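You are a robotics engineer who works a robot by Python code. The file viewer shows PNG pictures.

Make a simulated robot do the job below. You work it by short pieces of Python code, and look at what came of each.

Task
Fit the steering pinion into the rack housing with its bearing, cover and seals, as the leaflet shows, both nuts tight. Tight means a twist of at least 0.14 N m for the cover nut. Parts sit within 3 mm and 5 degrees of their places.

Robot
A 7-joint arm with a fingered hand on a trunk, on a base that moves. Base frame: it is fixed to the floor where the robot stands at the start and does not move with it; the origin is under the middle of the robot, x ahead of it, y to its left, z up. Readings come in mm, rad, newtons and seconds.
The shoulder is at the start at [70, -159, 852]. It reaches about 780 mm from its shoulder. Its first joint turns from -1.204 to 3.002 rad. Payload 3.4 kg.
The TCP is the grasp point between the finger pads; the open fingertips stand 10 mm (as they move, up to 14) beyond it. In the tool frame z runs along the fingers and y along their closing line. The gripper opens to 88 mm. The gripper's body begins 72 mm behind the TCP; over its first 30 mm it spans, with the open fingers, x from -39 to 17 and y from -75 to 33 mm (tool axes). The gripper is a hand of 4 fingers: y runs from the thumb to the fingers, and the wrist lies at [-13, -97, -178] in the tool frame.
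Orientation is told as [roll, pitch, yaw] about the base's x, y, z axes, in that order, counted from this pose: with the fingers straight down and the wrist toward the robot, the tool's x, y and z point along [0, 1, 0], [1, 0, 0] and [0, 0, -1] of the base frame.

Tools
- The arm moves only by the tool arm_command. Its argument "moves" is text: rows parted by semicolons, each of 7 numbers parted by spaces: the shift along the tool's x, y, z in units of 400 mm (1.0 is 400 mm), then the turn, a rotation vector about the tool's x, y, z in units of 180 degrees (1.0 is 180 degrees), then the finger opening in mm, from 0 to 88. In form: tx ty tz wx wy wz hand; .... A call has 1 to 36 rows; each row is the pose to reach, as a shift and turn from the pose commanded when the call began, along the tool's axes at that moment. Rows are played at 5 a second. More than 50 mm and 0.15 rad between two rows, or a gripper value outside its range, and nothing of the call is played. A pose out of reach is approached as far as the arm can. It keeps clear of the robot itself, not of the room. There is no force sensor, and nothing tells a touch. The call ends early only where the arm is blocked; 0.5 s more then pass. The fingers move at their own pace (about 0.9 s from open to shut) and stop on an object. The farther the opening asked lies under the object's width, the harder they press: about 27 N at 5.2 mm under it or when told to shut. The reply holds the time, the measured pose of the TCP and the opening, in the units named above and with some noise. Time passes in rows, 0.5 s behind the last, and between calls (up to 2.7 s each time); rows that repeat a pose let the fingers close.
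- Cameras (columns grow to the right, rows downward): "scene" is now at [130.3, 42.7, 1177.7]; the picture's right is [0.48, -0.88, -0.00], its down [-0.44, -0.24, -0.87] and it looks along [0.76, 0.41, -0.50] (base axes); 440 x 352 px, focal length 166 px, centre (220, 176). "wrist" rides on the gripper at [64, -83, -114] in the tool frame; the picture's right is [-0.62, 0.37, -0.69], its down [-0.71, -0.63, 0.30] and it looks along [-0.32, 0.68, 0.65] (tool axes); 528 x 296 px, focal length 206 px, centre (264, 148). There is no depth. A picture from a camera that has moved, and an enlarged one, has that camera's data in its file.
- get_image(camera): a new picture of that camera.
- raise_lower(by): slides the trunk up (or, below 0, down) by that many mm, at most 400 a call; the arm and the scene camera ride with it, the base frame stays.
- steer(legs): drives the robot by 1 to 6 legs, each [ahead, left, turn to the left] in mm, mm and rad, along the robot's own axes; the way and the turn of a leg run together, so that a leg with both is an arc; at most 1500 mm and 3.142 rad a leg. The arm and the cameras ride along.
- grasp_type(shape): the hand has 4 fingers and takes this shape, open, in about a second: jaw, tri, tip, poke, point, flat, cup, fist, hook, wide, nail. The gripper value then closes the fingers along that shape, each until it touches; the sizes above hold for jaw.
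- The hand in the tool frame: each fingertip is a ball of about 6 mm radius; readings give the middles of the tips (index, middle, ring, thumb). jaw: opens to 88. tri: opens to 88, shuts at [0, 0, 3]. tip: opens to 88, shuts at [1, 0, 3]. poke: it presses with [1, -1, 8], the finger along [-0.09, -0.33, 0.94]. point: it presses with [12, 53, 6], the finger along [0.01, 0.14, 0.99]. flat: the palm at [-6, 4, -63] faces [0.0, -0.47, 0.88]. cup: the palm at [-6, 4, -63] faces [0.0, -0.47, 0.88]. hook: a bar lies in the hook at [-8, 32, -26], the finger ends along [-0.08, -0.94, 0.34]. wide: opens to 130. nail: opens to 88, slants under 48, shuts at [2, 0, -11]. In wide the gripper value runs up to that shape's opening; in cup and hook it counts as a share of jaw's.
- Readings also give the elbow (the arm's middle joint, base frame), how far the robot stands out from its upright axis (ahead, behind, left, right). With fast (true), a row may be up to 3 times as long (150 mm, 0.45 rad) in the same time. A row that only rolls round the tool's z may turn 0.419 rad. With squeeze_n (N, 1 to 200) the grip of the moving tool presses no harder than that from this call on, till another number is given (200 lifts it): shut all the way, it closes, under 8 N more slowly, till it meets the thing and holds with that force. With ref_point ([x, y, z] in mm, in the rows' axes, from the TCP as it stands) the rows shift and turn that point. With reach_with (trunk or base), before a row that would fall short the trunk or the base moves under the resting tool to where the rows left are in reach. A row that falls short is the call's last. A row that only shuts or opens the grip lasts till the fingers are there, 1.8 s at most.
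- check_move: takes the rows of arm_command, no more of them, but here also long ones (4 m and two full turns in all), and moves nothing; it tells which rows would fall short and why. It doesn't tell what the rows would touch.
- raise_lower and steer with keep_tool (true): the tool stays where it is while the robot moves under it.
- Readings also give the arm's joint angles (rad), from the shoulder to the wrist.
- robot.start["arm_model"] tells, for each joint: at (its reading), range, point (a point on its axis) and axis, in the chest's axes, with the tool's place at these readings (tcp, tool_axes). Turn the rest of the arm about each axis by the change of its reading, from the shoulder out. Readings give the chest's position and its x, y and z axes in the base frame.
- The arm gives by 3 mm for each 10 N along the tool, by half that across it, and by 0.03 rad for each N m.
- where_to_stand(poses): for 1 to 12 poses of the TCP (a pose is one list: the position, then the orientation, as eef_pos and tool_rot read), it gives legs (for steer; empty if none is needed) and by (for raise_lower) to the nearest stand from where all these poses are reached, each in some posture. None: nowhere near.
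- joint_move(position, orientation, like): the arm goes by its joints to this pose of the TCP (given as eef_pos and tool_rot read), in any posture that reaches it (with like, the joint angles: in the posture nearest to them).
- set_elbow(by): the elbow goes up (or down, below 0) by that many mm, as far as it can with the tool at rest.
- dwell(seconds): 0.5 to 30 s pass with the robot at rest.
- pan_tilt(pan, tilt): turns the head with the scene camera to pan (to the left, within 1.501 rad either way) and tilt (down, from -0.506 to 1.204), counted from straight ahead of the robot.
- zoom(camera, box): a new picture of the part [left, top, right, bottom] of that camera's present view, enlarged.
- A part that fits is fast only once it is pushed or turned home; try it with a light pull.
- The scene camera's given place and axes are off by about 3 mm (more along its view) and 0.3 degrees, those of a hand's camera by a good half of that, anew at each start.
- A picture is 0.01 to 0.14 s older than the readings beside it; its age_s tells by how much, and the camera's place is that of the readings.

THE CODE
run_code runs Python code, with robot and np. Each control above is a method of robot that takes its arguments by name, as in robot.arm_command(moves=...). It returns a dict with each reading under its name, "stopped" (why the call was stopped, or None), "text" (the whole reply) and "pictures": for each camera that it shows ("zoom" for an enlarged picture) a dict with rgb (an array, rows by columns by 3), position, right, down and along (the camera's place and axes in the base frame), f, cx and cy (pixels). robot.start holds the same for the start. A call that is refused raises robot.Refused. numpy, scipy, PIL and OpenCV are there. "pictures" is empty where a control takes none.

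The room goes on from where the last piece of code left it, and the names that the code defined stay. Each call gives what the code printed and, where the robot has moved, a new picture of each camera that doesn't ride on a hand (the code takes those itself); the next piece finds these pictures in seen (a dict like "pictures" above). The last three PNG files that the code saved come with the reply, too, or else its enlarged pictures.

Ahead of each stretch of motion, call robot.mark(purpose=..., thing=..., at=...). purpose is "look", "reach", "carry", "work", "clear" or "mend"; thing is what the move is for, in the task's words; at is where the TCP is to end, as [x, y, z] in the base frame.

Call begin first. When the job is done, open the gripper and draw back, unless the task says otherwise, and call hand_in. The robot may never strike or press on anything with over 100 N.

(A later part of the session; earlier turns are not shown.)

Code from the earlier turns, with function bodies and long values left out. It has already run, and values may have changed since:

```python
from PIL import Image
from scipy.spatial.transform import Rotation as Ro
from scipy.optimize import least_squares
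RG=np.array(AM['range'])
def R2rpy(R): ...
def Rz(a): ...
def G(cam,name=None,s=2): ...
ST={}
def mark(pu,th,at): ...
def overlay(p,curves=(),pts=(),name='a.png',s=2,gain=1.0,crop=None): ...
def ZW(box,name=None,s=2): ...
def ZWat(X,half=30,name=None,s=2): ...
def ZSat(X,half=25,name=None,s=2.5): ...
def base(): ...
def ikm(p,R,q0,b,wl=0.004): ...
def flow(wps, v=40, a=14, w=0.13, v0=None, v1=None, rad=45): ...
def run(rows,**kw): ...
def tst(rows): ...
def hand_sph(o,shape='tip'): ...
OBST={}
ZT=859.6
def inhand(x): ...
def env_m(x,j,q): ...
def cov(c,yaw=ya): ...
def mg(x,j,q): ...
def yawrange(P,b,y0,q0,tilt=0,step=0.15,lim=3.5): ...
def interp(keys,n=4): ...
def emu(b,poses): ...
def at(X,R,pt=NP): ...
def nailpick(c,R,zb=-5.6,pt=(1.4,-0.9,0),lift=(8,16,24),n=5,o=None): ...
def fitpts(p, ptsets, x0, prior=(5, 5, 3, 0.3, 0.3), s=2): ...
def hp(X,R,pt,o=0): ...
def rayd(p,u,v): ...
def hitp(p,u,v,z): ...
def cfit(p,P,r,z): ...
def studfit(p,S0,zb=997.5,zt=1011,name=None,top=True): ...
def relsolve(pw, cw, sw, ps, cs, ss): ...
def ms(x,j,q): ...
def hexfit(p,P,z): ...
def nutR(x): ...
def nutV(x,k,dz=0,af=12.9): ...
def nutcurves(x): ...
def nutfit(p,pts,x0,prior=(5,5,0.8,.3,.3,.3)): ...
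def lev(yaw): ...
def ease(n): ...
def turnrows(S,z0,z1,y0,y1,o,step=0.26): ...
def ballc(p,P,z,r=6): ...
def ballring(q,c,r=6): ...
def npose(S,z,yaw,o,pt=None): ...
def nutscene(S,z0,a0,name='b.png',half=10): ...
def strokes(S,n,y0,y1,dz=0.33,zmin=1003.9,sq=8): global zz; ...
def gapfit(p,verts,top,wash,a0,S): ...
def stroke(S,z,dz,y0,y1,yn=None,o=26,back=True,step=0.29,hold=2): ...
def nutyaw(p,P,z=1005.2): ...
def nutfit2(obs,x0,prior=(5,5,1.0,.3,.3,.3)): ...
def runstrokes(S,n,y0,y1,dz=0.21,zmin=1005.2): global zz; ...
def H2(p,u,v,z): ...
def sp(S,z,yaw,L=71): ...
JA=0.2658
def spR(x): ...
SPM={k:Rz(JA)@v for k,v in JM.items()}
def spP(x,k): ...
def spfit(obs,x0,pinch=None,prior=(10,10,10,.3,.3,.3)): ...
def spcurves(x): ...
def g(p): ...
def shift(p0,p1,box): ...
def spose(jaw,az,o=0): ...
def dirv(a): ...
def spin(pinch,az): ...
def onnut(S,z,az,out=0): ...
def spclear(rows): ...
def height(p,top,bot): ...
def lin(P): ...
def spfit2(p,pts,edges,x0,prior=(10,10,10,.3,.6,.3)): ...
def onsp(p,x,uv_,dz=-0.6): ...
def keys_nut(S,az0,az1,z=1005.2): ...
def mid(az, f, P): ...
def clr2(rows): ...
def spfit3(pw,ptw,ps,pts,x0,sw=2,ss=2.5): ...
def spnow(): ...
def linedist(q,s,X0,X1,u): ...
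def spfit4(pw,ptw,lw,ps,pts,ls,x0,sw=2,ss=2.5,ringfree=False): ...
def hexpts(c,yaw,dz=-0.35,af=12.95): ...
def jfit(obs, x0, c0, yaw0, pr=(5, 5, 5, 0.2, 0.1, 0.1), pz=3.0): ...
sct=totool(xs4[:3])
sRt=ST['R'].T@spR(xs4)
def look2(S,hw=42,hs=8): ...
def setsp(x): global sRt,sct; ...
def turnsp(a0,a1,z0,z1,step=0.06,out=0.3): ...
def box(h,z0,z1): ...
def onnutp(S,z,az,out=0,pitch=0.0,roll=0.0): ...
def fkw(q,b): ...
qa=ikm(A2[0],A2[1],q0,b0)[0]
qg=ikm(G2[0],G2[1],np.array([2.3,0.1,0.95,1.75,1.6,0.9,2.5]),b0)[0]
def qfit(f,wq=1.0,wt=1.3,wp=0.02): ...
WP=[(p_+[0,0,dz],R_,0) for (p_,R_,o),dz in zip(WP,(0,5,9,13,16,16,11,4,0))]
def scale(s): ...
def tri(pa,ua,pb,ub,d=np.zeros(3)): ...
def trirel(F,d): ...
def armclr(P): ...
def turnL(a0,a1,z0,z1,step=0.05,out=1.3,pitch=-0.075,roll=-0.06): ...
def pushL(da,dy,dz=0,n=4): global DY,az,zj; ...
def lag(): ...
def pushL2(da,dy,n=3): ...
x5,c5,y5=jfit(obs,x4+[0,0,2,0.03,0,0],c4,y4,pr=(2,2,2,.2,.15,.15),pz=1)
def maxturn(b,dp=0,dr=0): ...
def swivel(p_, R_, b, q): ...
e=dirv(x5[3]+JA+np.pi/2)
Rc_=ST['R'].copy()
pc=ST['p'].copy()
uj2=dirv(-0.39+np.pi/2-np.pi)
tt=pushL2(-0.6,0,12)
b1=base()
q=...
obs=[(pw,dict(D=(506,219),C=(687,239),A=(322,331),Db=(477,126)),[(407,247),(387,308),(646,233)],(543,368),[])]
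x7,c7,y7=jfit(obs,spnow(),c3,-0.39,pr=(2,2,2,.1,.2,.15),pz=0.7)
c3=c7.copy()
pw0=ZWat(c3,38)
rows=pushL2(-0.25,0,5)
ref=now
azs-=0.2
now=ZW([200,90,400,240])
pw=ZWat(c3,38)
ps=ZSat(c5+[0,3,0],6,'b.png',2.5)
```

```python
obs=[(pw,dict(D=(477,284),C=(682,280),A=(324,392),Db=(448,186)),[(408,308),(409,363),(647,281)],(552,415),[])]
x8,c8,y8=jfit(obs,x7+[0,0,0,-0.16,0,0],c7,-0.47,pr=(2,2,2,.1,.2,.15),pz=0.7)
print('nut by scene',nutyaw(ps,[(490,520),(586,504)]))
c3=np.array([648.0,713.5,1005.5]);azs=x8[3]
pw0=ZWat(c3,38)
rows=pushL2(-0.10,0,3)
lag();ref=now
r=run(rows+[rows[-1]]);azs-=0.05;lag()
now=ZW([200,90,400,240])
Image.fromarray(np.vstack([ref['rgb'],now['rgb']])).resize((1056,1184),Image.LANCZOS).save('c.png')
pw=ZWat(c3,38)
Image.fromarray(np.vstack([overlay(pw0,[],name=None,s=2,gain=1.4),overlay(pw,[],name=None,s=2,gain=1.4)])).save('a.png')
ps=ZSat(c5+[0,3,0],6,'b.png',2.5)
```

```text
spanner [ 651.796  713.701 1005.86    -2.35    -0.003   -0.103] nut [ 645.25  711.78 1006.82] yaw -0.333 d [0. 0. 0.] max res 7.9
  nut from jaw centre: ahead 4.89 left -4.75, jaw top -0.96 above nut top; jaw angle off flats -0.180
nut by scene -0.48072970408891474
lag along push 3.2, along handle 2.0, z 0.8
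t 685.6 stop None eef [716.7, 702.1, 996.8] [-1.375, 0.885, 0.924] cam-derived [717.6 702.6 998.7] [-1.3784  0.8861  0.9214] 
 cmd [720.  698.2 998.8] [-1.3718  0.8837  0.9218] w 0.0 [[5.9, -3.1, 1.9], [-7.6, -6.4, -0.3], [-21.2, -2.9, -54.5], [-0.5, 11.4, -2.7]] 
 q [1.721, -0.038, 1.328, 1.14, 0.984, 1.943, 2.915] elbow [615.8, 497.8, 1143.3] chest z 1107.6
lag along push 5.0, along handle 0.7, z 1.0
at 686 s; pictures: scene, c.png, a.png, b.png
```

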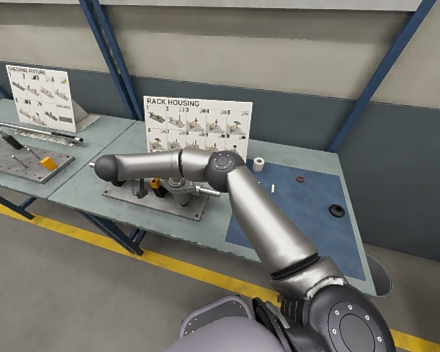

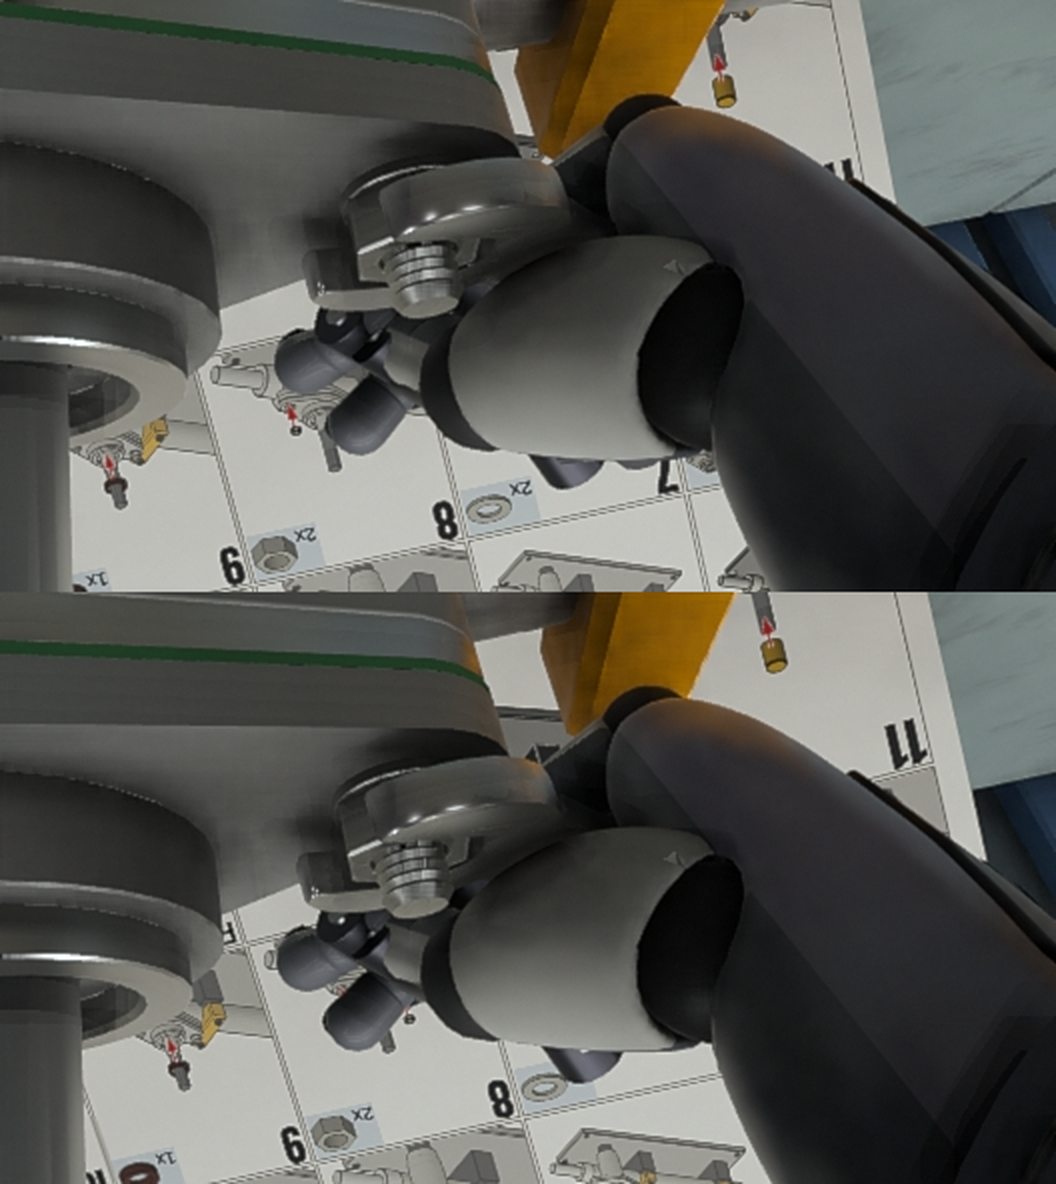

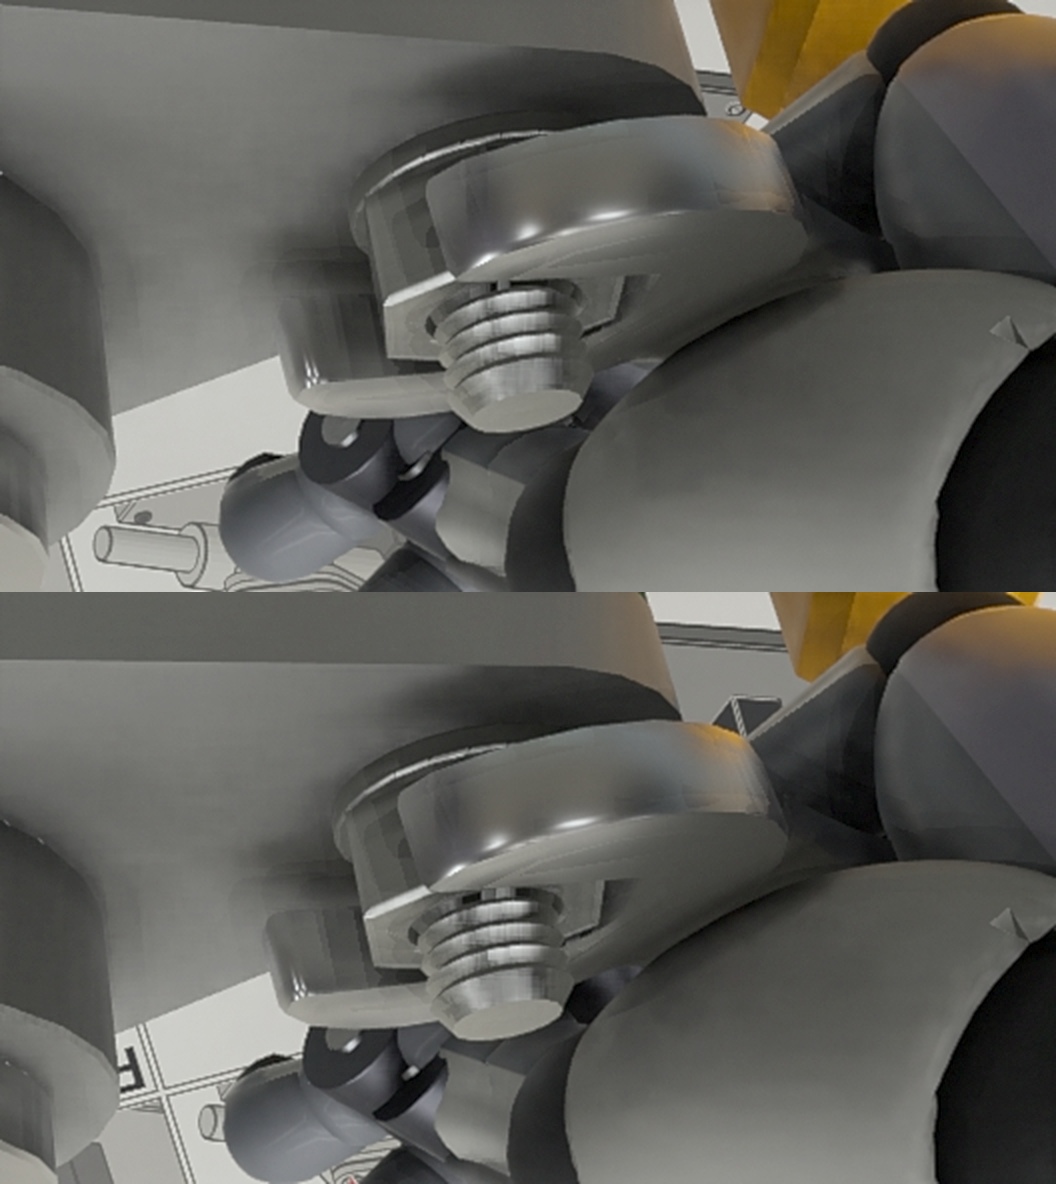

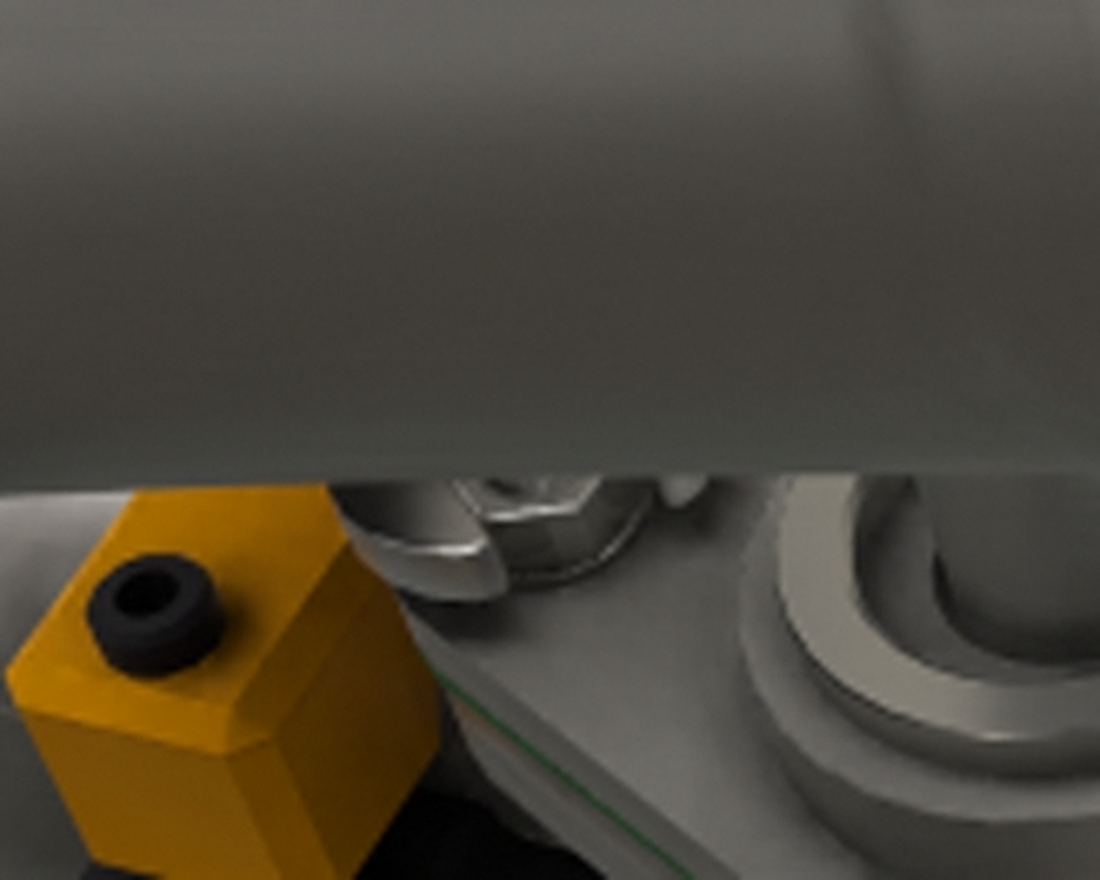

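```python
import inspect
print(ST['p'],azs,JA,spnow())
print('WP' in globals() and WP)
print(qa,qg)
w=G('wrist');s=G('scene')
from PIL import Image
Image.fromarray(w['rgb']).resize((1056,592),Image.LANCZOS).save('w.png');Image.fromarray(s['rgb']).resize((1100,880),Image.LANCZOS).save('s.png')
```

```text
[719.98985817 698.19109015 998.79445804] -2.4003075843646116 0.2658 [ 650.22841587  714.39590754 1005.31415023   -2.55744528   -0.05152916   -0.12508588]
[(array([ 553.39765314,  570.57849915, 1044.8343896 ]), array([[ 0.66165511,  0.04253666, -0.74860115],
       [ 0.59284332, -0.64094826,  0.48756797],
       [-0.45907485, -0.76640491, -0.4493039 ]]), 0), (array([ 533.2223069 ,  610.56049065, 1064.74829002]), array([[ 0.70026082, -0.10937577, -0.7054589 ],
       [ 0.50346546, -0.62492923,  0.59664592],
       [-0.50612026, -0.77298183, -0.38254618]]), 0), (array([ 522.91559659,  658.18020244, 1079.83629257]), array([[ 0.75587619, -0.29174106, -0.58612191],
       [ 0.36095692, -0.56119285,  0.74483086],
       [-0.54622495, -0.77456456, -0.31888602]]), 0), (array([ 524.99026847,  710.54052002, 1091.52226541]), array([[ 0.79910877, -0.48264757, -0.35843697],
       [ 0.16049473, -0.40330837,  0.90087962],
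       [-0.57936778, -0.77742794, -0.24482454]]), 0), (array([ 542.80962326,  761.11164958, 1100.65777883]), array([[ 0.78007289, -0.62562047, -0.00926483],
       [-0.08855232, -0.12504801,  0.98819115],
       [-0.61939097, -0.77004061, -0.15294641]]), 0), (array([ 574.56225588,  800.12746086, 1101.93739349]), array([[ 0.65770318, -0.65352076,  0.37461658],
       [-0.36926101,  0.15375073,  0.91651917],
       [-0.65656168, -0.74112877, -0.14019709]]), 0), (array([ 611.65663313,  822.43507884, 1088.28981125]), array([[ 0.43589889, -0.60440722,  0.66684663],
       [-0.63230354,  0.32160746,  0.70481301],
       [-0.6404567 , -0.72887659, -0.24198016]]), 0), (array([ 646.61617319,  825.97299742, 1065.78706043]), array([[ 0.17038835, -0.53531322,  0.8272895 ],
       [-0.80646705,  0.40665629,  0.42923435],
       [-0.56619706, -0.74031814, -0.36242262]]), 0), (array([ 677.79384239,  810.53622306, 1044.83443551]), array([[-0.10741937, -0.45415646,  0.88442263],
       [-0.88188144,  0.45427782,  0.12616382],
       [-0.45907146, -0.76640335, -0.44931003]]), 0)]
[ 2.46948455  0.95791479  0.95037956  2.25643523 -0.48243082 -1.30464788  2.59879113] [2.31340918 0.04347272 1.06534918 1.60010191 1.70812648 1.06160468 2.40363535]
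at 686 s; pictures: w.png, s.png
```

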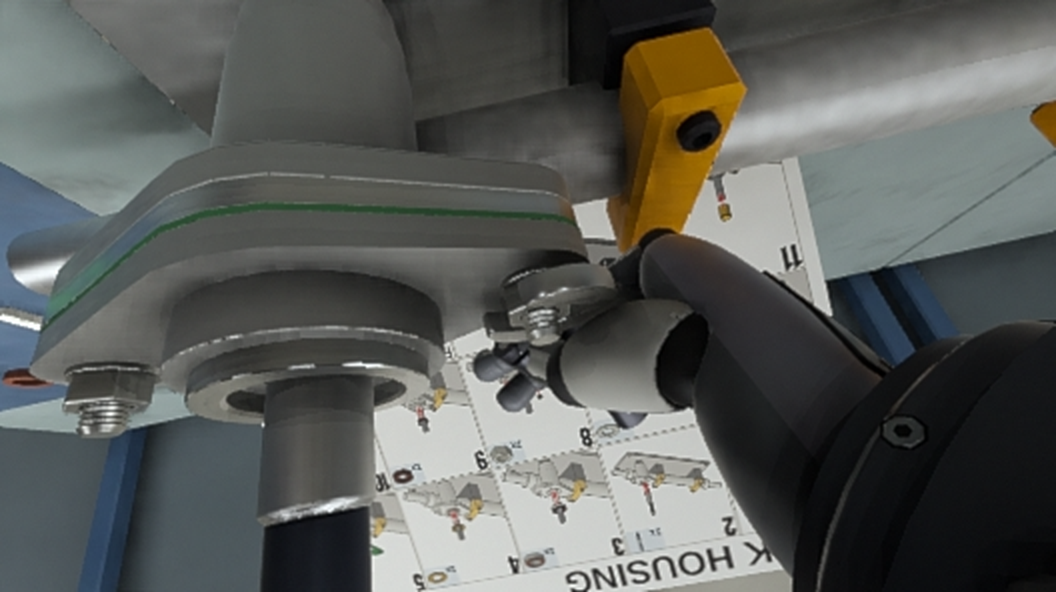

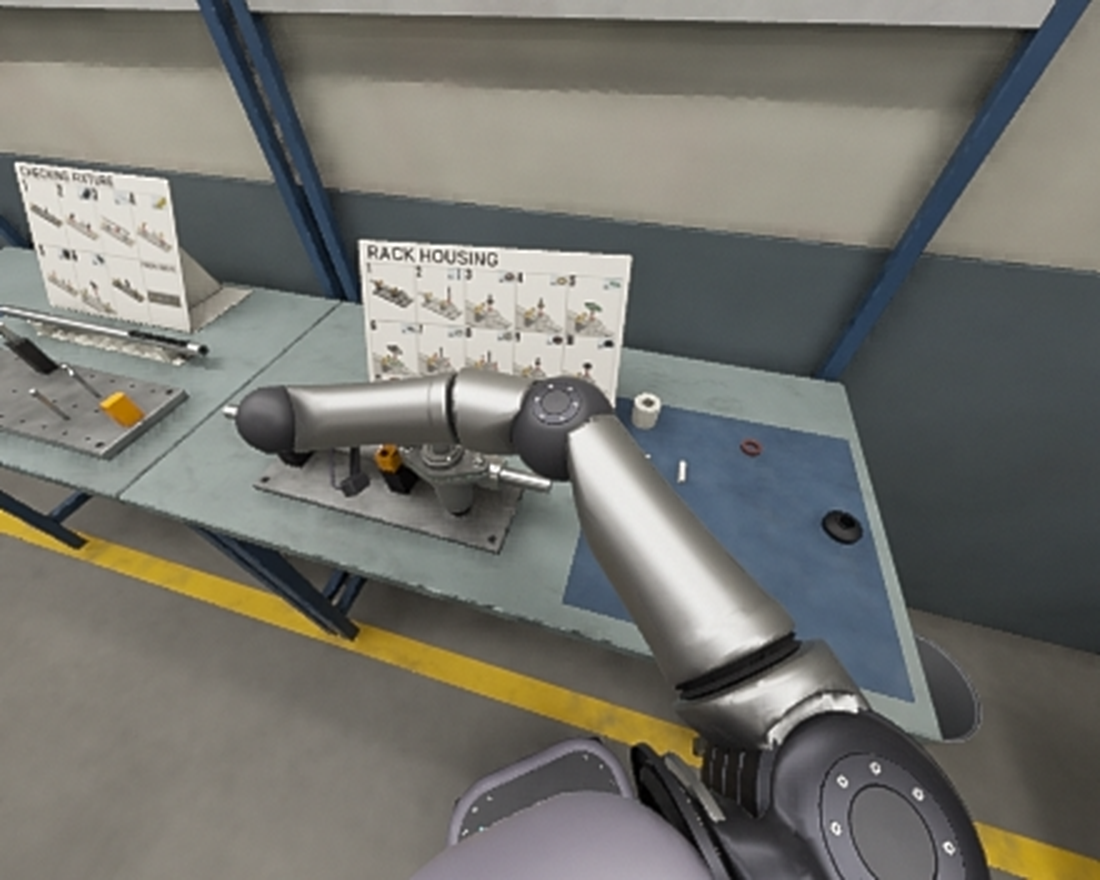

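```python
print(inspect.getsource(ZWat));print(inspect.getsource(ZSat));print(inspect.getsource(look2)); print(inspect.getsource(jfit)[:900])
lag()
z0=ZWat(np.array([648,717,1005.]),28,'z0.png')
rows=pushL2(0.09,0,2)
print(tst(rows))
mark('work','left nut',rows[-1][0])
r=run(rows,squeeze_n=10);lag()
z1=ZWat(np.array([648,717,1005.]),28,'z1.png')
```

```text
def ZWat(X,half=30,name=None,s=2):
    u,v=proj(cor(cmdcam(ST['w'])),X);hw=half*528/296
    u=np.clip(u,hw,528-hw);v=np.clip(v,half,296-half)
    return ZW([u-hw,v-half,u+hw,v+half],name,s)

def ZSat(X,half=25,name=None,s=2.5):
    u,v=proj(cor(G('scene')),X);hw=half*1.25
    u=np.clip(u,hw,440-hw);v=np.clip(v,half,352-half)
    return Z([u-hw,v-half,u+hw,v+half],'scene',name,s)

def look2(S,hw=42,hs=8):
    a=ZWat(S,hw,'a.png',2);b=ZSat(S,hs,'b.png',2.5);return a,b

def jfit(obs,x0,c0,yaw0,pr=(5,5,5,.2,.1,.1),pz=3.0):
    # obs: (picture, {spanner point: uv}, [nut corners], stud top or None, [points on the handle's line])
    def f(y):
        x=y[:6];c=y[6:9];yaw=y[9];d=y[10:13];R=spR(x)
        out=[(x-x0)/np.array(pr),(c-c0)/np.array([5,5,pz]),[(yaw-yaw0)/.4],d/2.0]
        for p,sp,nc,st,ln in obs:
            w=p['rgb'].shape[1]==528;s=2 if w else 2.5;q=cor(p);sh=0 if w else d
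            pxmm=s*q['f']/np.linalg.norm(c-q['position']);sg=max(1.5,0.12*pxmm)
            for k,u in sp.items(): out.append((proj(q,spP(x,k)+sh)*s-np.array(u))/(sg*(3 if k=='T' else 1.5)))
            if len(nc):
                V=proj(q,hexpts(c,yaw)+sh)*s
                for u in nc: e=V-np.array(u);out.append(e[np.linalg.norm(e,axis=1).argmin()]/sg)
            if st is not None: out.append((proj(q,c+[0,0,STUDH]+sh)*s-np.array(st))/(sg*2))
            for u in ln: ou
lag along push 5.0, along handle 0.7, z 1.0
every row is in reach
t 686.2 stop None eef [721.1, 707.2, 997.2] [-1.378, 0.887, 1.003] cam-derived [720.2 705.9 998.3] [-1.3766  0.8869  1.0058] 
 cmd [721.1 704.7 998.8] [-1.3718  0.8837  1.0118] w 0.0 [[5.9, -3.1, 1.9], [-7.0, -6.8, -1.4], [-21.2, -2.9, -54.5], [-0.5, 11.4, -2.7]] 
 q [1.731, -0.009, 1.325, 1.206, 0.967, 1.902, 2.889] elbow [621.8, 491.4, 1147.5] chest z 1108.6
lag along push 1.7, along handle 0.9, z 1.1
at 686 s; pictures: scene, z0.png, z1.png
```

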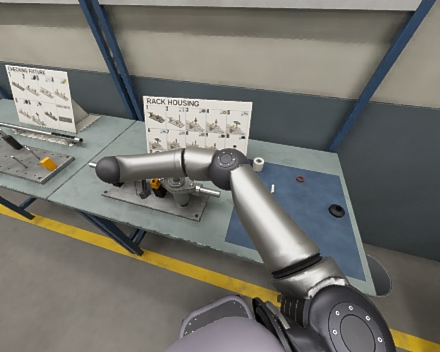

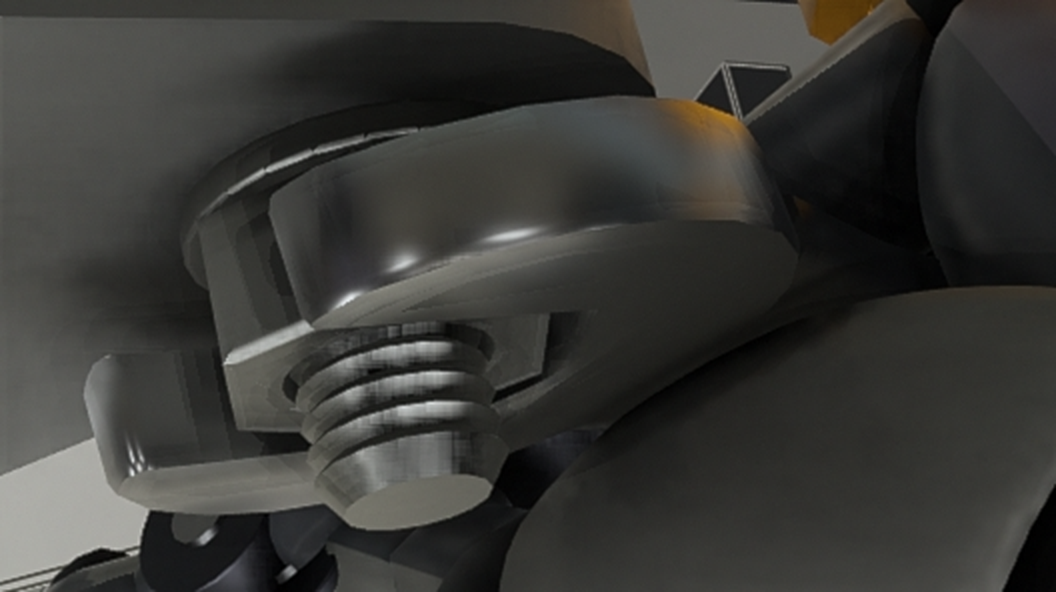

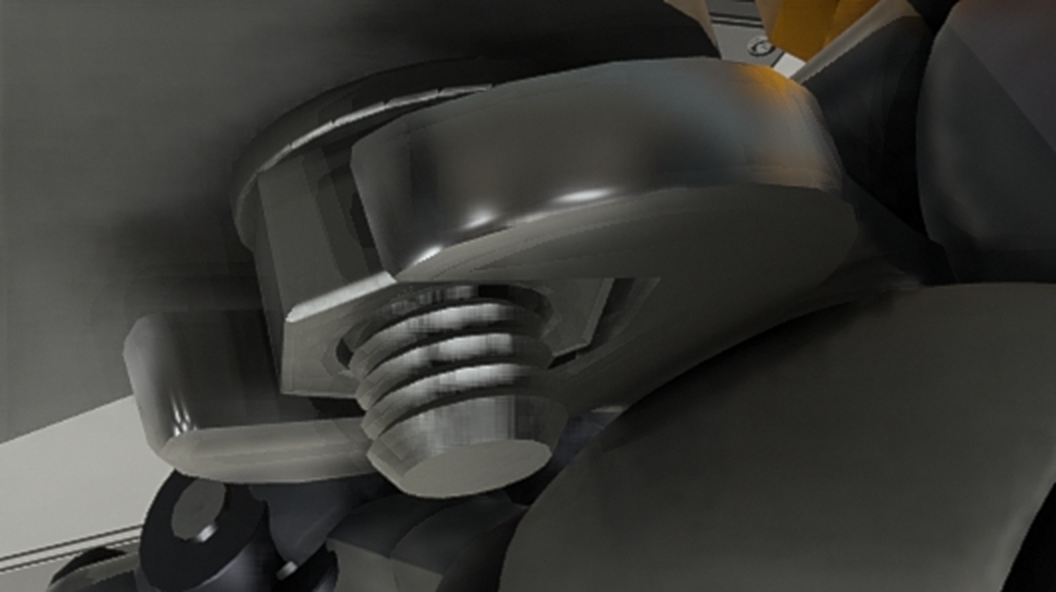

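```python
print(RG.round(2)); print(list(OBST))
print('sct',sct.round(1),'sRt',sRt.round(2))
for k in ['ring']: print(k,(sct+sRt@SPM[k]).round(1))
def poseD(d,az):
    # tool orientation with tool-frame direction d pointing down and the spanner's handle (ring->jaw) at azimuth az
    d=np.array(d,float);d/=np.linalg.norm(d);h=sRt[:,0]-(sRt[:,0]@d)*d;h/=np.linalg.norm(h)
    A=np.c_[h,np.cross(-d,h),-d];return Rz(az)@A.T
b=base();print(b)
b1=(b[0]+70*np.cos(b[2]),b[1]+70*np.sin(b[2]),b[2],b[3])
comT=sct+sRt@[-65,0,-2]
q0=np.array(ST['r']['joint angles'])
rng=np.random.default_rng(0)
for d in [(0.1,0.55,0.83),(0.25,0.75,0.6),(0.4,0.78,0.48)]:
    R=poseD(d,0.06);p=np.array([965,130,900])-R@comT
    print('d',d,'rpy',R2rpy(R).round(2),'p',p.round(),'x az',np.arctan2(R[1,0],R[0,0]).round(2))
    for bb in (b,b1):
        sols=[]
        for i in range(14):
            q,e1,e2,P=ikm(p,R,qa if i==0 else RG[:,0]+rng.random(7)*(RG[:,1]-RG[:,0]),bb)
            if e1<1 and e2<0.01: sols.append((np.abs(q-qa).sum(),q,P))
        sols.sort(key=lambda s:s[0])
        print('  base',np.round(bb[:2]),len(sols),[ (s[1].round(2).tolist(),s[2][3].round().tolist()) for s in sols[:2]])
for p_,R_,o in WP:
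    Rp=R_@sRt;print(p_.round(),Ro.from_matrix(Rp).as_euler('xyz').round(2))
```

```text
[[-1.15  2.97]
 [-0.4   2.57]
 [-2.57  2.57]
 [ 0.03  2.51]
 [-2.86  2.86]
 [-2.01  2.01]
 [-3.    3.  ]]
['table', 'shaft', 'studs', 'flange', 'rack', 'clamp', 'leaflet', 'holder', 'boot']
sct [ 31.  -23.6 -60.4] sRt [[ 0.7   0.1  -0.71]
 [-0.69 -0.17 -0.7 ]
 [-0.19  0.98 -0.05]]
ring [-74.4  78.5 -31.4]
(271.0, 369.4, np.float64(0.6949047273289543), 1108.6)
d (0.1, 0.55, 0.83) rpy [-0.12  0.58 -2.14] p [995. 165. 872.] x az -0.5
  base [271. 369.] 0 []
  base [325. 414.] 10 [([2.34, 1.16, -0.15, 0.79, -0.62, -1.3, 1.93], [720.0, 201.0, 1163.0]), ([2.25, 1.36, 0.4, 0.79, -1.12, -1.44, 2.06], [707.0, 174.0, 1133.0])]
d (0.25, 0.75, 0.6) rpy [-0.39  0.86 -2.14] p [987. 177. 885.] x az -0.26
  base [271. 369.] 0 []
  base [325. 414.] 10 [([1.61, 1.2, 0.59, 0.21, -0.41, -1.69, 1.48], [733.0, 217.0, 1090.0]), ([1.61, 1.08, -0.6, 0.2, 0.76, -1.71, 1.37], [734.0, 218.0, 1090.0])]
d (0.4, 0.78, 0.48) rpy [-0.69  0.9  -2.3 ] p [982. 180. 890.] x az -0.15
  base [271. 369.] 0 []
  base [325. 414.] 0 []
[ 553.  571. 1045.] [-0.38 -0.3   0.92]
[ 533.  611. 1065.] [-0.31 -0.26  0.76]
[ 523.  658. 1080.] [-0.24 -0.22  0.53]
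[ 525.  711. 1092.] [-0.17 -0.18  0.22]
[ 543.  761. 1101.] [-0.08 -0.13 -0.17]
[ 575.  800. 1102.] [-0.07 -0.08 -0.57]
[ 612.  822. 1088.] [-0.18 -0.1  -0.93]
[ 647.  826. 1066.] [-0.29 -0.19 -1.23]
[ 678.  811. 1045.] [-0.38 -0.3  -1.5 ]
at 686 s; pictures: none, as the robot has not moved
```

```python
azs=azs+0.09
b=base();q0=np.array(ST['r']['joint angles'])
t,R_,P=fkw(q0,b);print('fk',t.round(1),ST['p'].round(1))
c=np.array([c3[0],c3[1],0]);Q=Rz(0.04)
pA=c+Q@(ST['p']-c)+[0,0,4];RA=Q@ST['R']
jd=dirv(-2.11)
pB=pA+[0,0,9]-4*jd
Q=Rz(0.25);pC=c+Q@(pA-c)+[0,0,40]-25*jd;RC=Q@RA
for nm,(p_,R_) in dict(A=(pA,RA),B=(pB,RA),C=(pC,RC)).items():
    q,e1,e2,P=ikm(p_,R_,q0,b);print(nm,p_.round(),q.round(2),round(e1,1),P[3].round(),P[5].round(),armclr(P),clr2([(p_,R_,0)]))
qC=q
Rt=poseD((0.1,0.55,0.83),0.06)
pM=np.array([965,130,900])-Rt@comT-70*dirv(b[2])+[0,0,45]
qM,e1,e2,P=ikm(pM,Rt,np.array([2.34,1.16,-0.15,0.79,-0.62,-1.3,1.93]),b);print('M',pM.round(),qM.round(2),e1,P[3].round())
for f in np.linspace(0,1,13):
    q=qC*(1-f)+qM*f;t,R_,P=fkw(q,b)
    print(round(f,2),t.round(),Ro.from_matrix(R_@sRt).as_euler('xyz').round(2),'wr',P[5].round(),'el',P[3].round(),armclr(P),clr2([(t,R_,0)])[0][0][:3],clr2([(t,R_,0)])[1][0][:2])
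```

```text
fk [719.3 706.2 999.7] [721.1 704.7 998.8]
A [ 721.  708. 1003.] [ 1.8  -0.    1.25  1.25  1.05  1.83  2.9 ] 0.0 [ 619.  489. 1163.] [ 560.  772. 1108.] (67.0, 316.0) ([(10.7, 'clamp', 'iprox', 0), (17.1, 'studs', 'palm', 0), (21.2, 'rack', 'iprox', 0)], [(0.9, 'studs', 0), (15.4, 'flange', 0), (29.0, 'clamp', 0)])
B [ 723.  711. 1012.] [ 1.82 -0.01  1.25  1.22  1.06  1.83  2.88] 0.0 [ 616.  491. 1169.] [ 562.  775. 1117.] (70.0, 318.0) ([(18.4, 'clamp', 'iprox', 0), (24.4, 'studs', 'palm', 0), (27.8, 'flange', 'iprox', 0)], [(5.0, 'studs', 0), (24.6, 'flange', 0), (36.5, 'shaft', 0)])
C [ 733.  747. 1043.] [1.83 0.02 1.34 1.25 0.96 1.7  2.67] 0.0 [ 621.  483. 1175.] [ 561.  769. 1148.] (83.0, 335.0) ([(40.8, 'shaft', 'cam', 0), (49.3, 'clamp', 'iprox', 0), (56.5, 'flange', 'iprox', 0)], [(39.2, 'studs', 0), (56.1, 'shaft', 0), (57.9, 'flange', 0)])
M [942. 120. 917.] [ 2.49  1.1  -0.28  0.81 -0.59 -1.37  1.92] 0.0006299115534859835 [ 660.  158. 1187.]
0.0 [ 733.  747. 1043.] [-0.05 -0.13 -2.18] wr [ 561.  769. 1148.] el [ 621.  483. 1175.] (83.0, 335.0) (40.8, 'shaft', 'cam') (39.2, 'studs')
0.08 [ 815.  755. 1071.] [ 0.07  0.01 -2.07] wr [ 626.  752. 1145.] el [ 636.  462. 1187.] (59.0, 281.0) (-4.4, 'shaft', 'cam') (54.3, 'leaflet')
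0.17 [ 887.  751. 1107.] [ 0.23  0.08 -1.94] wr [ 690.  724. 1147.] el [ 650.  438. 1198.] (62.0, 232.0) (26.7, 'leaflet', 'itip') (21.3, 'leaflet')
0.25 [ 948.  735. 1143.] [ 0.42  0.05 -1.8 ] wr [ 752.  686. 1153.] el [ 661.  412. 1207.] (103.0, 190.0) (-6.2, 'leaflet', 'idip') (1.3, 'leaflet')
0.33 [ 997.  709. 1170.] [ 0.59 -0.07 -1.69] wr [ 808.  637. 1160.] el [ 669.  384. 1215.] (160.0, 154.0) (-7.0, 'leaflet', 'iprox') (11.8, 'leaflet')
0.42 [1037.  674. 1180.] [ 0.7  -0.25 -1.6 ] wr [ 857.  580. 1167.] el [ 676.  356. 1221.] (222.0, 126.0) (-11.4, 'leaflet', 'palm') (39.2, 'leaflet')
0.5 [1068.  627. 1173.] [ 0.76 -0.47 -1.53] wr [ 898.  516. 1173.] el [ 680.  326. 1225.] (283.0, 106.0) (6.9, 'leaflet', 'palm') (58.6, 'leaflet')
0.58 [1090.  566. 1146.] [ 0.72 -0.72 -1.44] wr [ 929.  447. 1177.] el [ 682.  296. 1226.] (340.0, 109.0) (3.9, 'leaflet', 'palm') (65.9, 'leaflet')
0.67 [1101.  490. 1105.] [ 0.54 -0.94 -1.24] wr [ 950.  375. 1176.] el [ 681.  266. 1224.] (390.0, 157.0) (59.3, 'leaflet', 'palm') (100.7, 'leaflet')
0.75 [1095.  401. 1054.] [ 0.09 -1.08 -0.82] wr [ 961.  302. 1170.] el [ 679.  237. 1219.] (432.0, 222.0) (139.9, 'leaflet', 'palm') (97.7, 'table')
0.83 [1066.  304. 1001.] [-0.48 -1.02 -0.29] wr [ 962.  231. 1159.] el [ 674.  209. 1212.] (464.0, 290.0) (122.6, 'table', 'ringp') (62.3, 'table')
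0.92 [1015.  208.  953.] [-0.82 -0.79 -0.02] wr [ 955.  163. 1141.] el [ 668.  183. 1201.] (488.0, 354.0) (80.0, 'table', 'idip') (42.7, 'table')
1.0 [942. 120. 917.] [-0.97 -0.49  0.06] wr [ 940.  101. 1119.] el [ 660.  158. 1187.] (509.0, 410.0) (45.2, 'table', 'itip') (35.9, 'boot')
at 686 s; pictures: none, as the robot has not moved
```

```python
BR=np.array([849,487,ZT]);BL=np.array([761,902,ZT]);TR=np.array([994,517,1126.]);TL=TR+BL-BR
print(OBST['leaflet'](np.array([BR,BL,TR,TL])).round(1))
s=G('scene');L=lambda a,b:a+(b-a)*np.linspace(0,1,20)[:,None]
overlay(s,[np.vstack([L(BR,BL),L(BL,TL),L(TL,TR),L(TR,BR)])],name='a.png',s=2.5)
nm,HS=hand_sph(0,'tri')
SPS=np.array([[*(sct+sRt@[-t,0,-2]),r_] for t,r_ in [(0,15),(25,7),(50,7),(75,7),(100,7),(125,7),(150,11)]])
HS2=np.vstack([HS,SPS])
def optpath(qA,qB,b,N=12,init=None,marg=dict(leaflet=45,shaft=32,table=30,holder=40,boot=25,studs=30,flange=30,clamp=30,rack=30),tiltmax=0.95,HSx=None,wt=30):
    HSx=HS2 if HSx is None else HSx
    mid_=RG.mean(1);hw=(RG[:,1]-RG[:,0])/2
    def f(y):
        Qs=np.vstack([qA,y.reshape(-1,7),qB]);out=[(np.diff(Qs,axis=0)*[2,2,1.5,1.5,1,1,1]).ravel()*0.7,np.diff(Qs,2,axis=0).ravel()*3];T=[]
        for q in Qs[1:-1]:
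            t,R,P=fkw(q,b);T.append(t);X=t+HSx[:,:3]@R.T;A=np.vstack([P[3]+(P[5]-P[3])*np.linspace(0,1,8)[:,None]])
            X=np.vstack([X,A]);rr=np.r_[HSx[:,3],np.full(8,50)]
            out.append([max(0,m-(OBST[k](X)-rr).min())/8 for k,m in marg.items()])
            out.append([wt*max(0,np.arccos(np.clip((R@sRt)[2,2],-1,1))-tiltmax)])
            out.append(10*np.maximum(0,np.abs(q-mid_)-hw+0.15))
        T=np.vstack([fkw(qA,b)[0],T,fkw(qB,b)[0]]);out.append(np.diff(T,axis=0).ravel()/110);out.append(np.diff(T,2,axis=0).ravel()/40)
        return np.concatenate([np.ravel(o) for o in out])
    y0=np.array([qA+(qB-qA)*k/N for k in range(1,N)]) if init is None else init
    from scipy.sparse import lil_matrix
    s=least_squares(f,y0.ravel(),max_nfev=25)
    return np.vstack([qA,s.x.reshape(-1,7),qB]),s.cost
import time;t0=time.time()
Qs,cst=optpath(qC,qM,b,tiltmax=1.08);print(cst,time.time()-t0)
for q in Qs:
    t,R_,P=fkw(q,b)
    print(q.round(2),t.round(),Ro.from_matrix(R_@sRt).as_euler('xyz').round(2),'wr',P[5].round(),'el',P[3].round(),armclr(P),clr2([(t,R_,0)])[0][0][:3],clr2([(t,R_,0)])[1][0][:2])
```

```text
[1.4 1.4 0.8 0.9]
6.225166100472074 19.275729656219482
[1.83 0.02 1.34 1.25 0.96 1.7  2.67] [ 733.  747. 1043.] [-0.05 -0.13 -2.18] wr [ 561.  769. 1148.] el [ 621.  483. 1175.] (83.0, 335.0) (40.8, 'shaft', 'cam') (39.2, 'studs')
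[1.96 0.13 1.35 1.07 1.08 1.57 2.74] [ 808.  724. 1108.] [-0.31  0.04 -2.37] wr [ 651.  745. 1234.] el [ 633.  453. 1209.] (127.0, 304.0) (32.1, 'shaft', 'cam') (66.3, 'leaflet')
[2.05 0.23 1.25 0.99 1.08 1.39 2.78] [ 882.  695. 1158.] [-0.38  0.24 -2.46] wr [ 713.  707. 1270.] el [ 642.  426. 1229.] (168.0, 276.0) (67.2, 'leaflet', 'itip') (71.5, 'leaflet')
[2.12 0.31 1.08 0.99 1.   1.16 2.79] [ 952.  663. 1196.] [-0.26  0.42 -2.39] wr [ 764.  667. 1272.] el [ 651.  399. 1240.] (193.0, 243.0) (54.0, 'leaflet', 'idip') (88.3, 'leaflet')
[2.18 0.41 0.87 1.02 0.87 0.89 2.77] [1014.  627. 1220.] [-0.01  0.47 -2.18] wr [ 815.  617. 1256.] el [ 660.  368. 1246.] (221.0, 202.0) (62.6, 'leaflet', 'iprox') (71.3, 'leaflet')
[2.25 0.52 0.64 1.05 0.7  0.57 2.72] [1064.  584. 1230.] [ 0.27  0.35 -1.92] wr [ 864.  549. 1236.] el [ 666.  332. 1249.] (269.0, 163.0) (59.4, 'leaflet', 'palm') (70.3, 'leaflet')
[2.33 0.62 0.42 1.06 0.51 0.22 2.64] [1097.  533. 1222.] [ 0.44  0.08 -1.71] wr [ 905.  466. 1225.] el [ 669.  294. 1251.] (333.0, 142.0) (45.6, 'leaflet', 'palm') (86.2, 'leaflet')
[ 2.42  0.72  0.22  1.05  0.3  -0.13  2.53] [1107.  476. 1192.] [ 0.48 -0.27 -1.53] wr [ 930.  381. 1220.] el [ 666.  258. 1252.] (394.0, 178.0) (46.2, 'leaflet', 'palm') (71.2, 'leaflet')
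[ 2.5   0.8   0.05  1.01  0.09 -0.46  2.4 ] [1099.  413. 1147.] [ 0.37 -0.61 -1.31] wr [ 942.  306. 1219.] el [ 661.  228. 1250.] (441.0, 237.0) (113.0, 'leaflet', 'ringp') (75.9, 'leaflet')
[ 2.56  0.86 -0.08  0.96 -0.1  -0.77  2.27] [1075.  345. 1093.] [ 0.05 -0.83 -0.94] wr [ 947.  245. 1215.] el [ 657.  206. 1244.] (471.0, 290.0) (177.3, 'leaflet', 'ringp') (130.6, 'holder')
[ 2.58  0.93 -0.17  0.91 -0.28 -1.02  2.15] [1039.  272. 1035.] [-0.42 -0.86 -0.45] wr [ 948.  195. 1198.] el [ 656.  189. 1233.] (489.0, 334.0) (158.0, 'table', 'idip') (106.4, 'table')
[ 2.55  1.   -0.24  0.86 -0.44 -1.23  2.03] [994. 197. 975.] [-0.77 -0.71 -0.11] wr [ 947.  148. 1166.] el [ 658.  174. 1214.] (499.0, 373.0) (103.2, 'table', 'idip') (72.0, 'table')
[ 2.49  1.1  -0.28  0.81 -0.59 -1.37  1.92] [942. 120. 917.] [-0.97 -0.49  0.06] wr [ 940.  101. 1119.] el [ 660.  158. 1187.] (509.0, 410.0) (45.2, 'table', 'itip') (35.9, 'boot')
at 686 s; pictures: a.png
```

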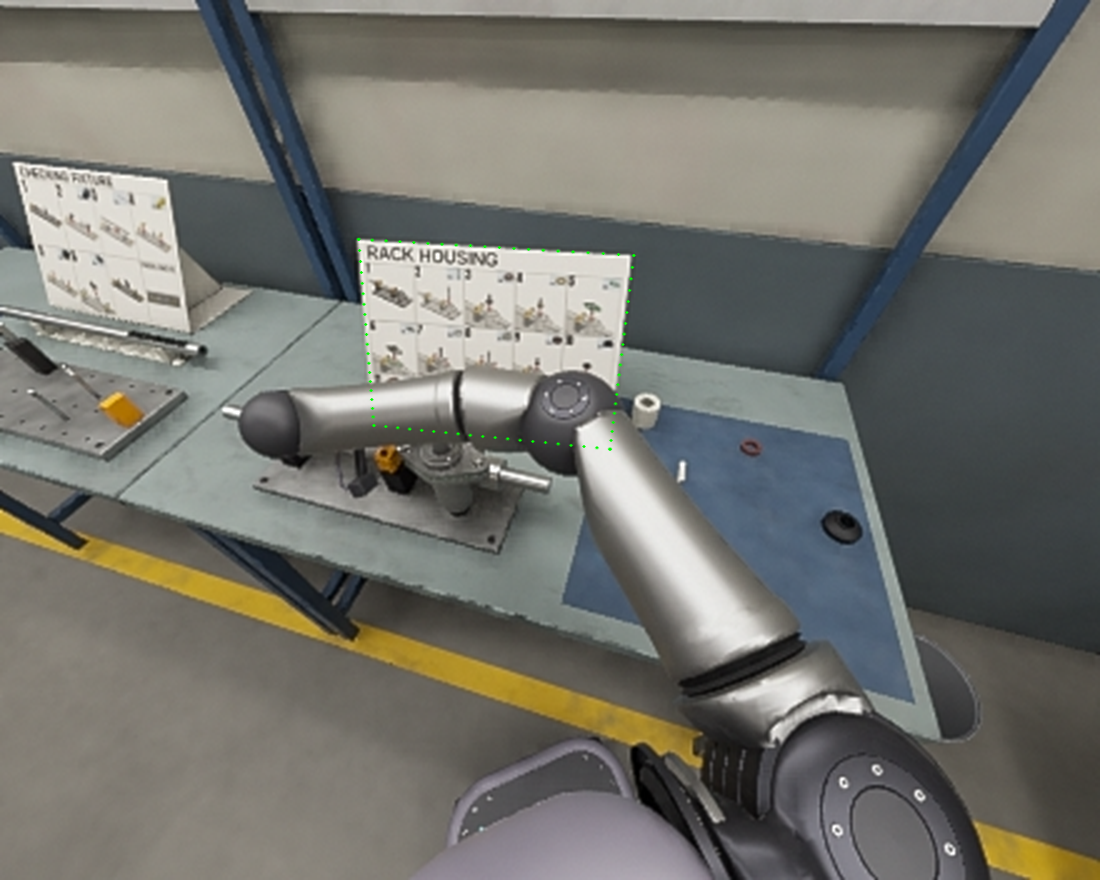

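```python
for u in [(845,383),(630,350),(340,298),(828,378),(941,741),(120,497),(905,610)]:
    print(u,hitp(s,*u,ZT).round() if True else 0)
```

```text
(845, 383) [1172.   90.  860.]
(630, 350) [1135.  515.  860.]
(340, 298) [1104. 1245.  860.]
(828, 378) [1177.  120.  860.]
(941, 741) [571.  55. 860.]
(120, 497) [ 498. 1184.  860.]
(905, 610) [713.  64. 860.]
at 686 s; pictures: none, as the robot has not moved
```

```python
OBST['wall']=lambda X:(np.array([1135,515,0.])-X)@np.array([0.998,0.06,0])
MG=dict(leaflet=55,shaft=35,table=30,holder=40,boot=25,studs=30,flange=30,clamp=30,rack=30,wall=110)
t0=time.time()
ini=Qs[1:-1].copy();ini[:,3]+=0.5*np.sin(np.linspace(0,np.pi,13)[1:-1])
Qs2,cst=optpath(qC,qM,b,init=ini,marg=MG,tiltmax=1.08);print(cst,time.time()-t0)
def rep(Qs,b):
    for q in Qs:
        t,R_,P=fkw(q,b)
        print(q.round(2),t.round(),Ro.from_matrix(R_@sRt).as_euler('xyz').round(2),'wr',P[5].round(),'el',P[3].round(),armclr(P),clr2([(t,R_,0)])[0][0][:3],clr2([(t,R_,0)])[1][0][:2])
rep(Qs2,b)
wps=[(pA,RA,0),(pB,RA,0),(pC,RC,0)]+[(*fkw(q,b)[:2],0) for q in Qs2[1:]]
rows=flow(wps,v=32,a=8,w=0.12,v0=5)
print(len(rows),clr2(rows));print(tst(rows[:22]))
```

```text
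5.880350090652668 17.655030965805054
[1.83 0.02 1.34 1.25 0.96 1.7  2.67] [ 733.  747. 1043.] [-0.05 -0.13 -2.18] wr [ 561.  769. 1148.] el [ 621.  483. 1175.] (83.0, 335.0) (40.8, 'shaft', 'cam') (39.2, 'studs')
[2.   0.18 1.32 1.32 1.26 1.55 2.57] [ 753.  725. 1078.] [-0.26 -0.19 -2.08] wr [ 606.  730. 1217.] el [ 639.  439. 1220.] (122.0, 337.0) (30.4, 'shaft', 'cam') (40.6, 'shaft')
[2.16 0.33 1.17 1.5  1.38 1.36 2.49] [ 775.  699. 1090.] [-0.27 -0.2  -1.94] wr [ 629.  684. 1231.] el [ 647.  391. 1252.] (133.0, 332.0) (45.4, 'shaft', 'palm') (50.8, 'shaft')
[2.33 0.45 0.94 1.72 1.34 1.12 2.38] [ 799.  668. 1086.] [-0.14 -0.22 -1.76] wr [ 644.  631. 1212.] el [ 645.  345. 1278.] (116.0, 320.0) (35.4, 'shaft', 'wrist') (85.9, 'shaft')
[2.51 0.53 0.65 1.94 1.18 0.87 2.26] [ 822.  629. 1072.] [ 0.03 -0.34 -1.57] wr [ 661.  568. 1180.] el [ 633.  301. 1298.] (123.0, 301.0) (52.7, 'shaft', 'wrist') (90.8, 'clamp')
[2.69 0.56 0.32 2.1  0.94 0.63 2.12] [ 841.  580. 1052.] [ 0.16 -0.56 -1.38] wr [ 683.  500. 1151.] el [ 615.  266. 1315.] (171.0, 281.0) (70.3, 'leaflet', 'itip') (80.0, 'rack')
[ 2.83  0.54 -0.02  2.17  0.67  0.38  1.98] [ 857.  523. 1028.] [ 0.19 -0.82 -1.16] wr [ 709.  432. 1133.] el [ 594.  246. 1329.] (238.0, 263.0) (54.7, 'leaflet', 'itip') (79.4, 'leaflet')
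[ 2.89  0.5  -0.3   2.12  0.39  0.07  1.86] [ 875.  461. 1004.] [-0.02 -1.03 -0.75] wr [ 747.  366. 1129.] el [ 582.  239. 1337.] (311.0, 259.0) (51.0, 'leaflet', 'itip') (52.4, 'table')
[ 2.86  0.58 -0.44  1.89  0.12 -0.28  1.79] [904. 404. 981.] [-0.37 -1.04 -0.24] wr [ 805.  308. 1130.] el [ 598.  223. 1320.] (385.0, 260.0) (69.6, 'holder', 'itip') (37.8, 'table')
[ 2.81  0.72 -0.48  1.61 -0.12 -0.61  1.75] [928. 343. 966.] [-0.63 -0.95  0.12] wr [ 860.  256. 1136.] el [ 618.  201. 1293.] (450.0, 282.0) (90.0, 'table', 'idip') (36.6, 'table')
[ 2.74  0.85 -0.45  1.33 -0.32 -0.92  1.77] [945. 275. 952.] [-0.77 -0.79  0.25] wr [ 902.  208. 1139.] el [ 636.  183. 1261.] (489.0, 317.0) (79.4, 'table', 'idip') (40.9, 'table')
[ 2.63  0.97 -0.38  1.06 -0.47 -1.17  1.83] [950. 200. 938.] [-0.88 -0.63  0.22] wr [ 930.  160. 1136.] el [ 651.  172. 1227.] (504.0, 359.0) (66.6, 'table', 'itip') (30.3, 'boot')
[ 2.49  1.1  -0.28  0.81 -0.59 -1.37  1.92] [942. 120. 917.] [-0.97 -0.49  0.06] wr [ 940.  101. 1119.] el [ 660.  158. 1187.] (509.0, 410.0) (45.2, 'table', 'itip') (35.9, 'boot')
34 ([(9.7, 'clamp', 'iprox', 0), (16.6, 'studs', 'palm', 0), (19.9, 'rack', 'iprox', 0)], [(0.9, 'studs', 0), (14.1, 'flange', 0), (26.2, 'boot', 30)])
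every row is in reach
at 686 s; pictures: scene
```

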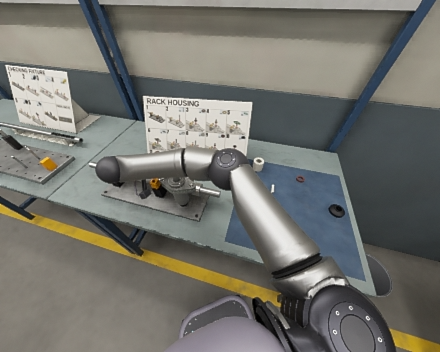

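```python
rows=[(pA-[0,0,1.5],RA,0),(pA+[0,0,3]-1.5*jd,RA,0),(pB,RA,0)]
mark('clear','spanner',pB)
r=run(rows,squeeze_n=10);lag()
z1=ZWat(np.array([648,717,1008.]),45,'z1.png')
```

```text
t 687.4 stop None eef [722.8, 713.6, 1011.2] [-1.373, 0.888, 1.051] cam-derived [ 722.6  712.2 1011.5] [-1.3751  0.8892  1.0513] 
 cmd [ 723.4  711.1 1011.8] [-1.3718  0.8837  1.0518] w 0.0 [[5.9, -3.1, 1.9], [-7.0, -6.8, -1.4], [-21.2, -2.9, -54.5], [-0.5, 11.4, -2.7]] 
 q [1.758, -0.007, 1.335, 1.208, 0.967, 1.88, 2.841] elbow [621.0, 494.7, 1151.2] chest z 1108.6
lag along push 1.8, along handle 0.9, z 0.5
at 687 s; pictures: scene, z1.png
```

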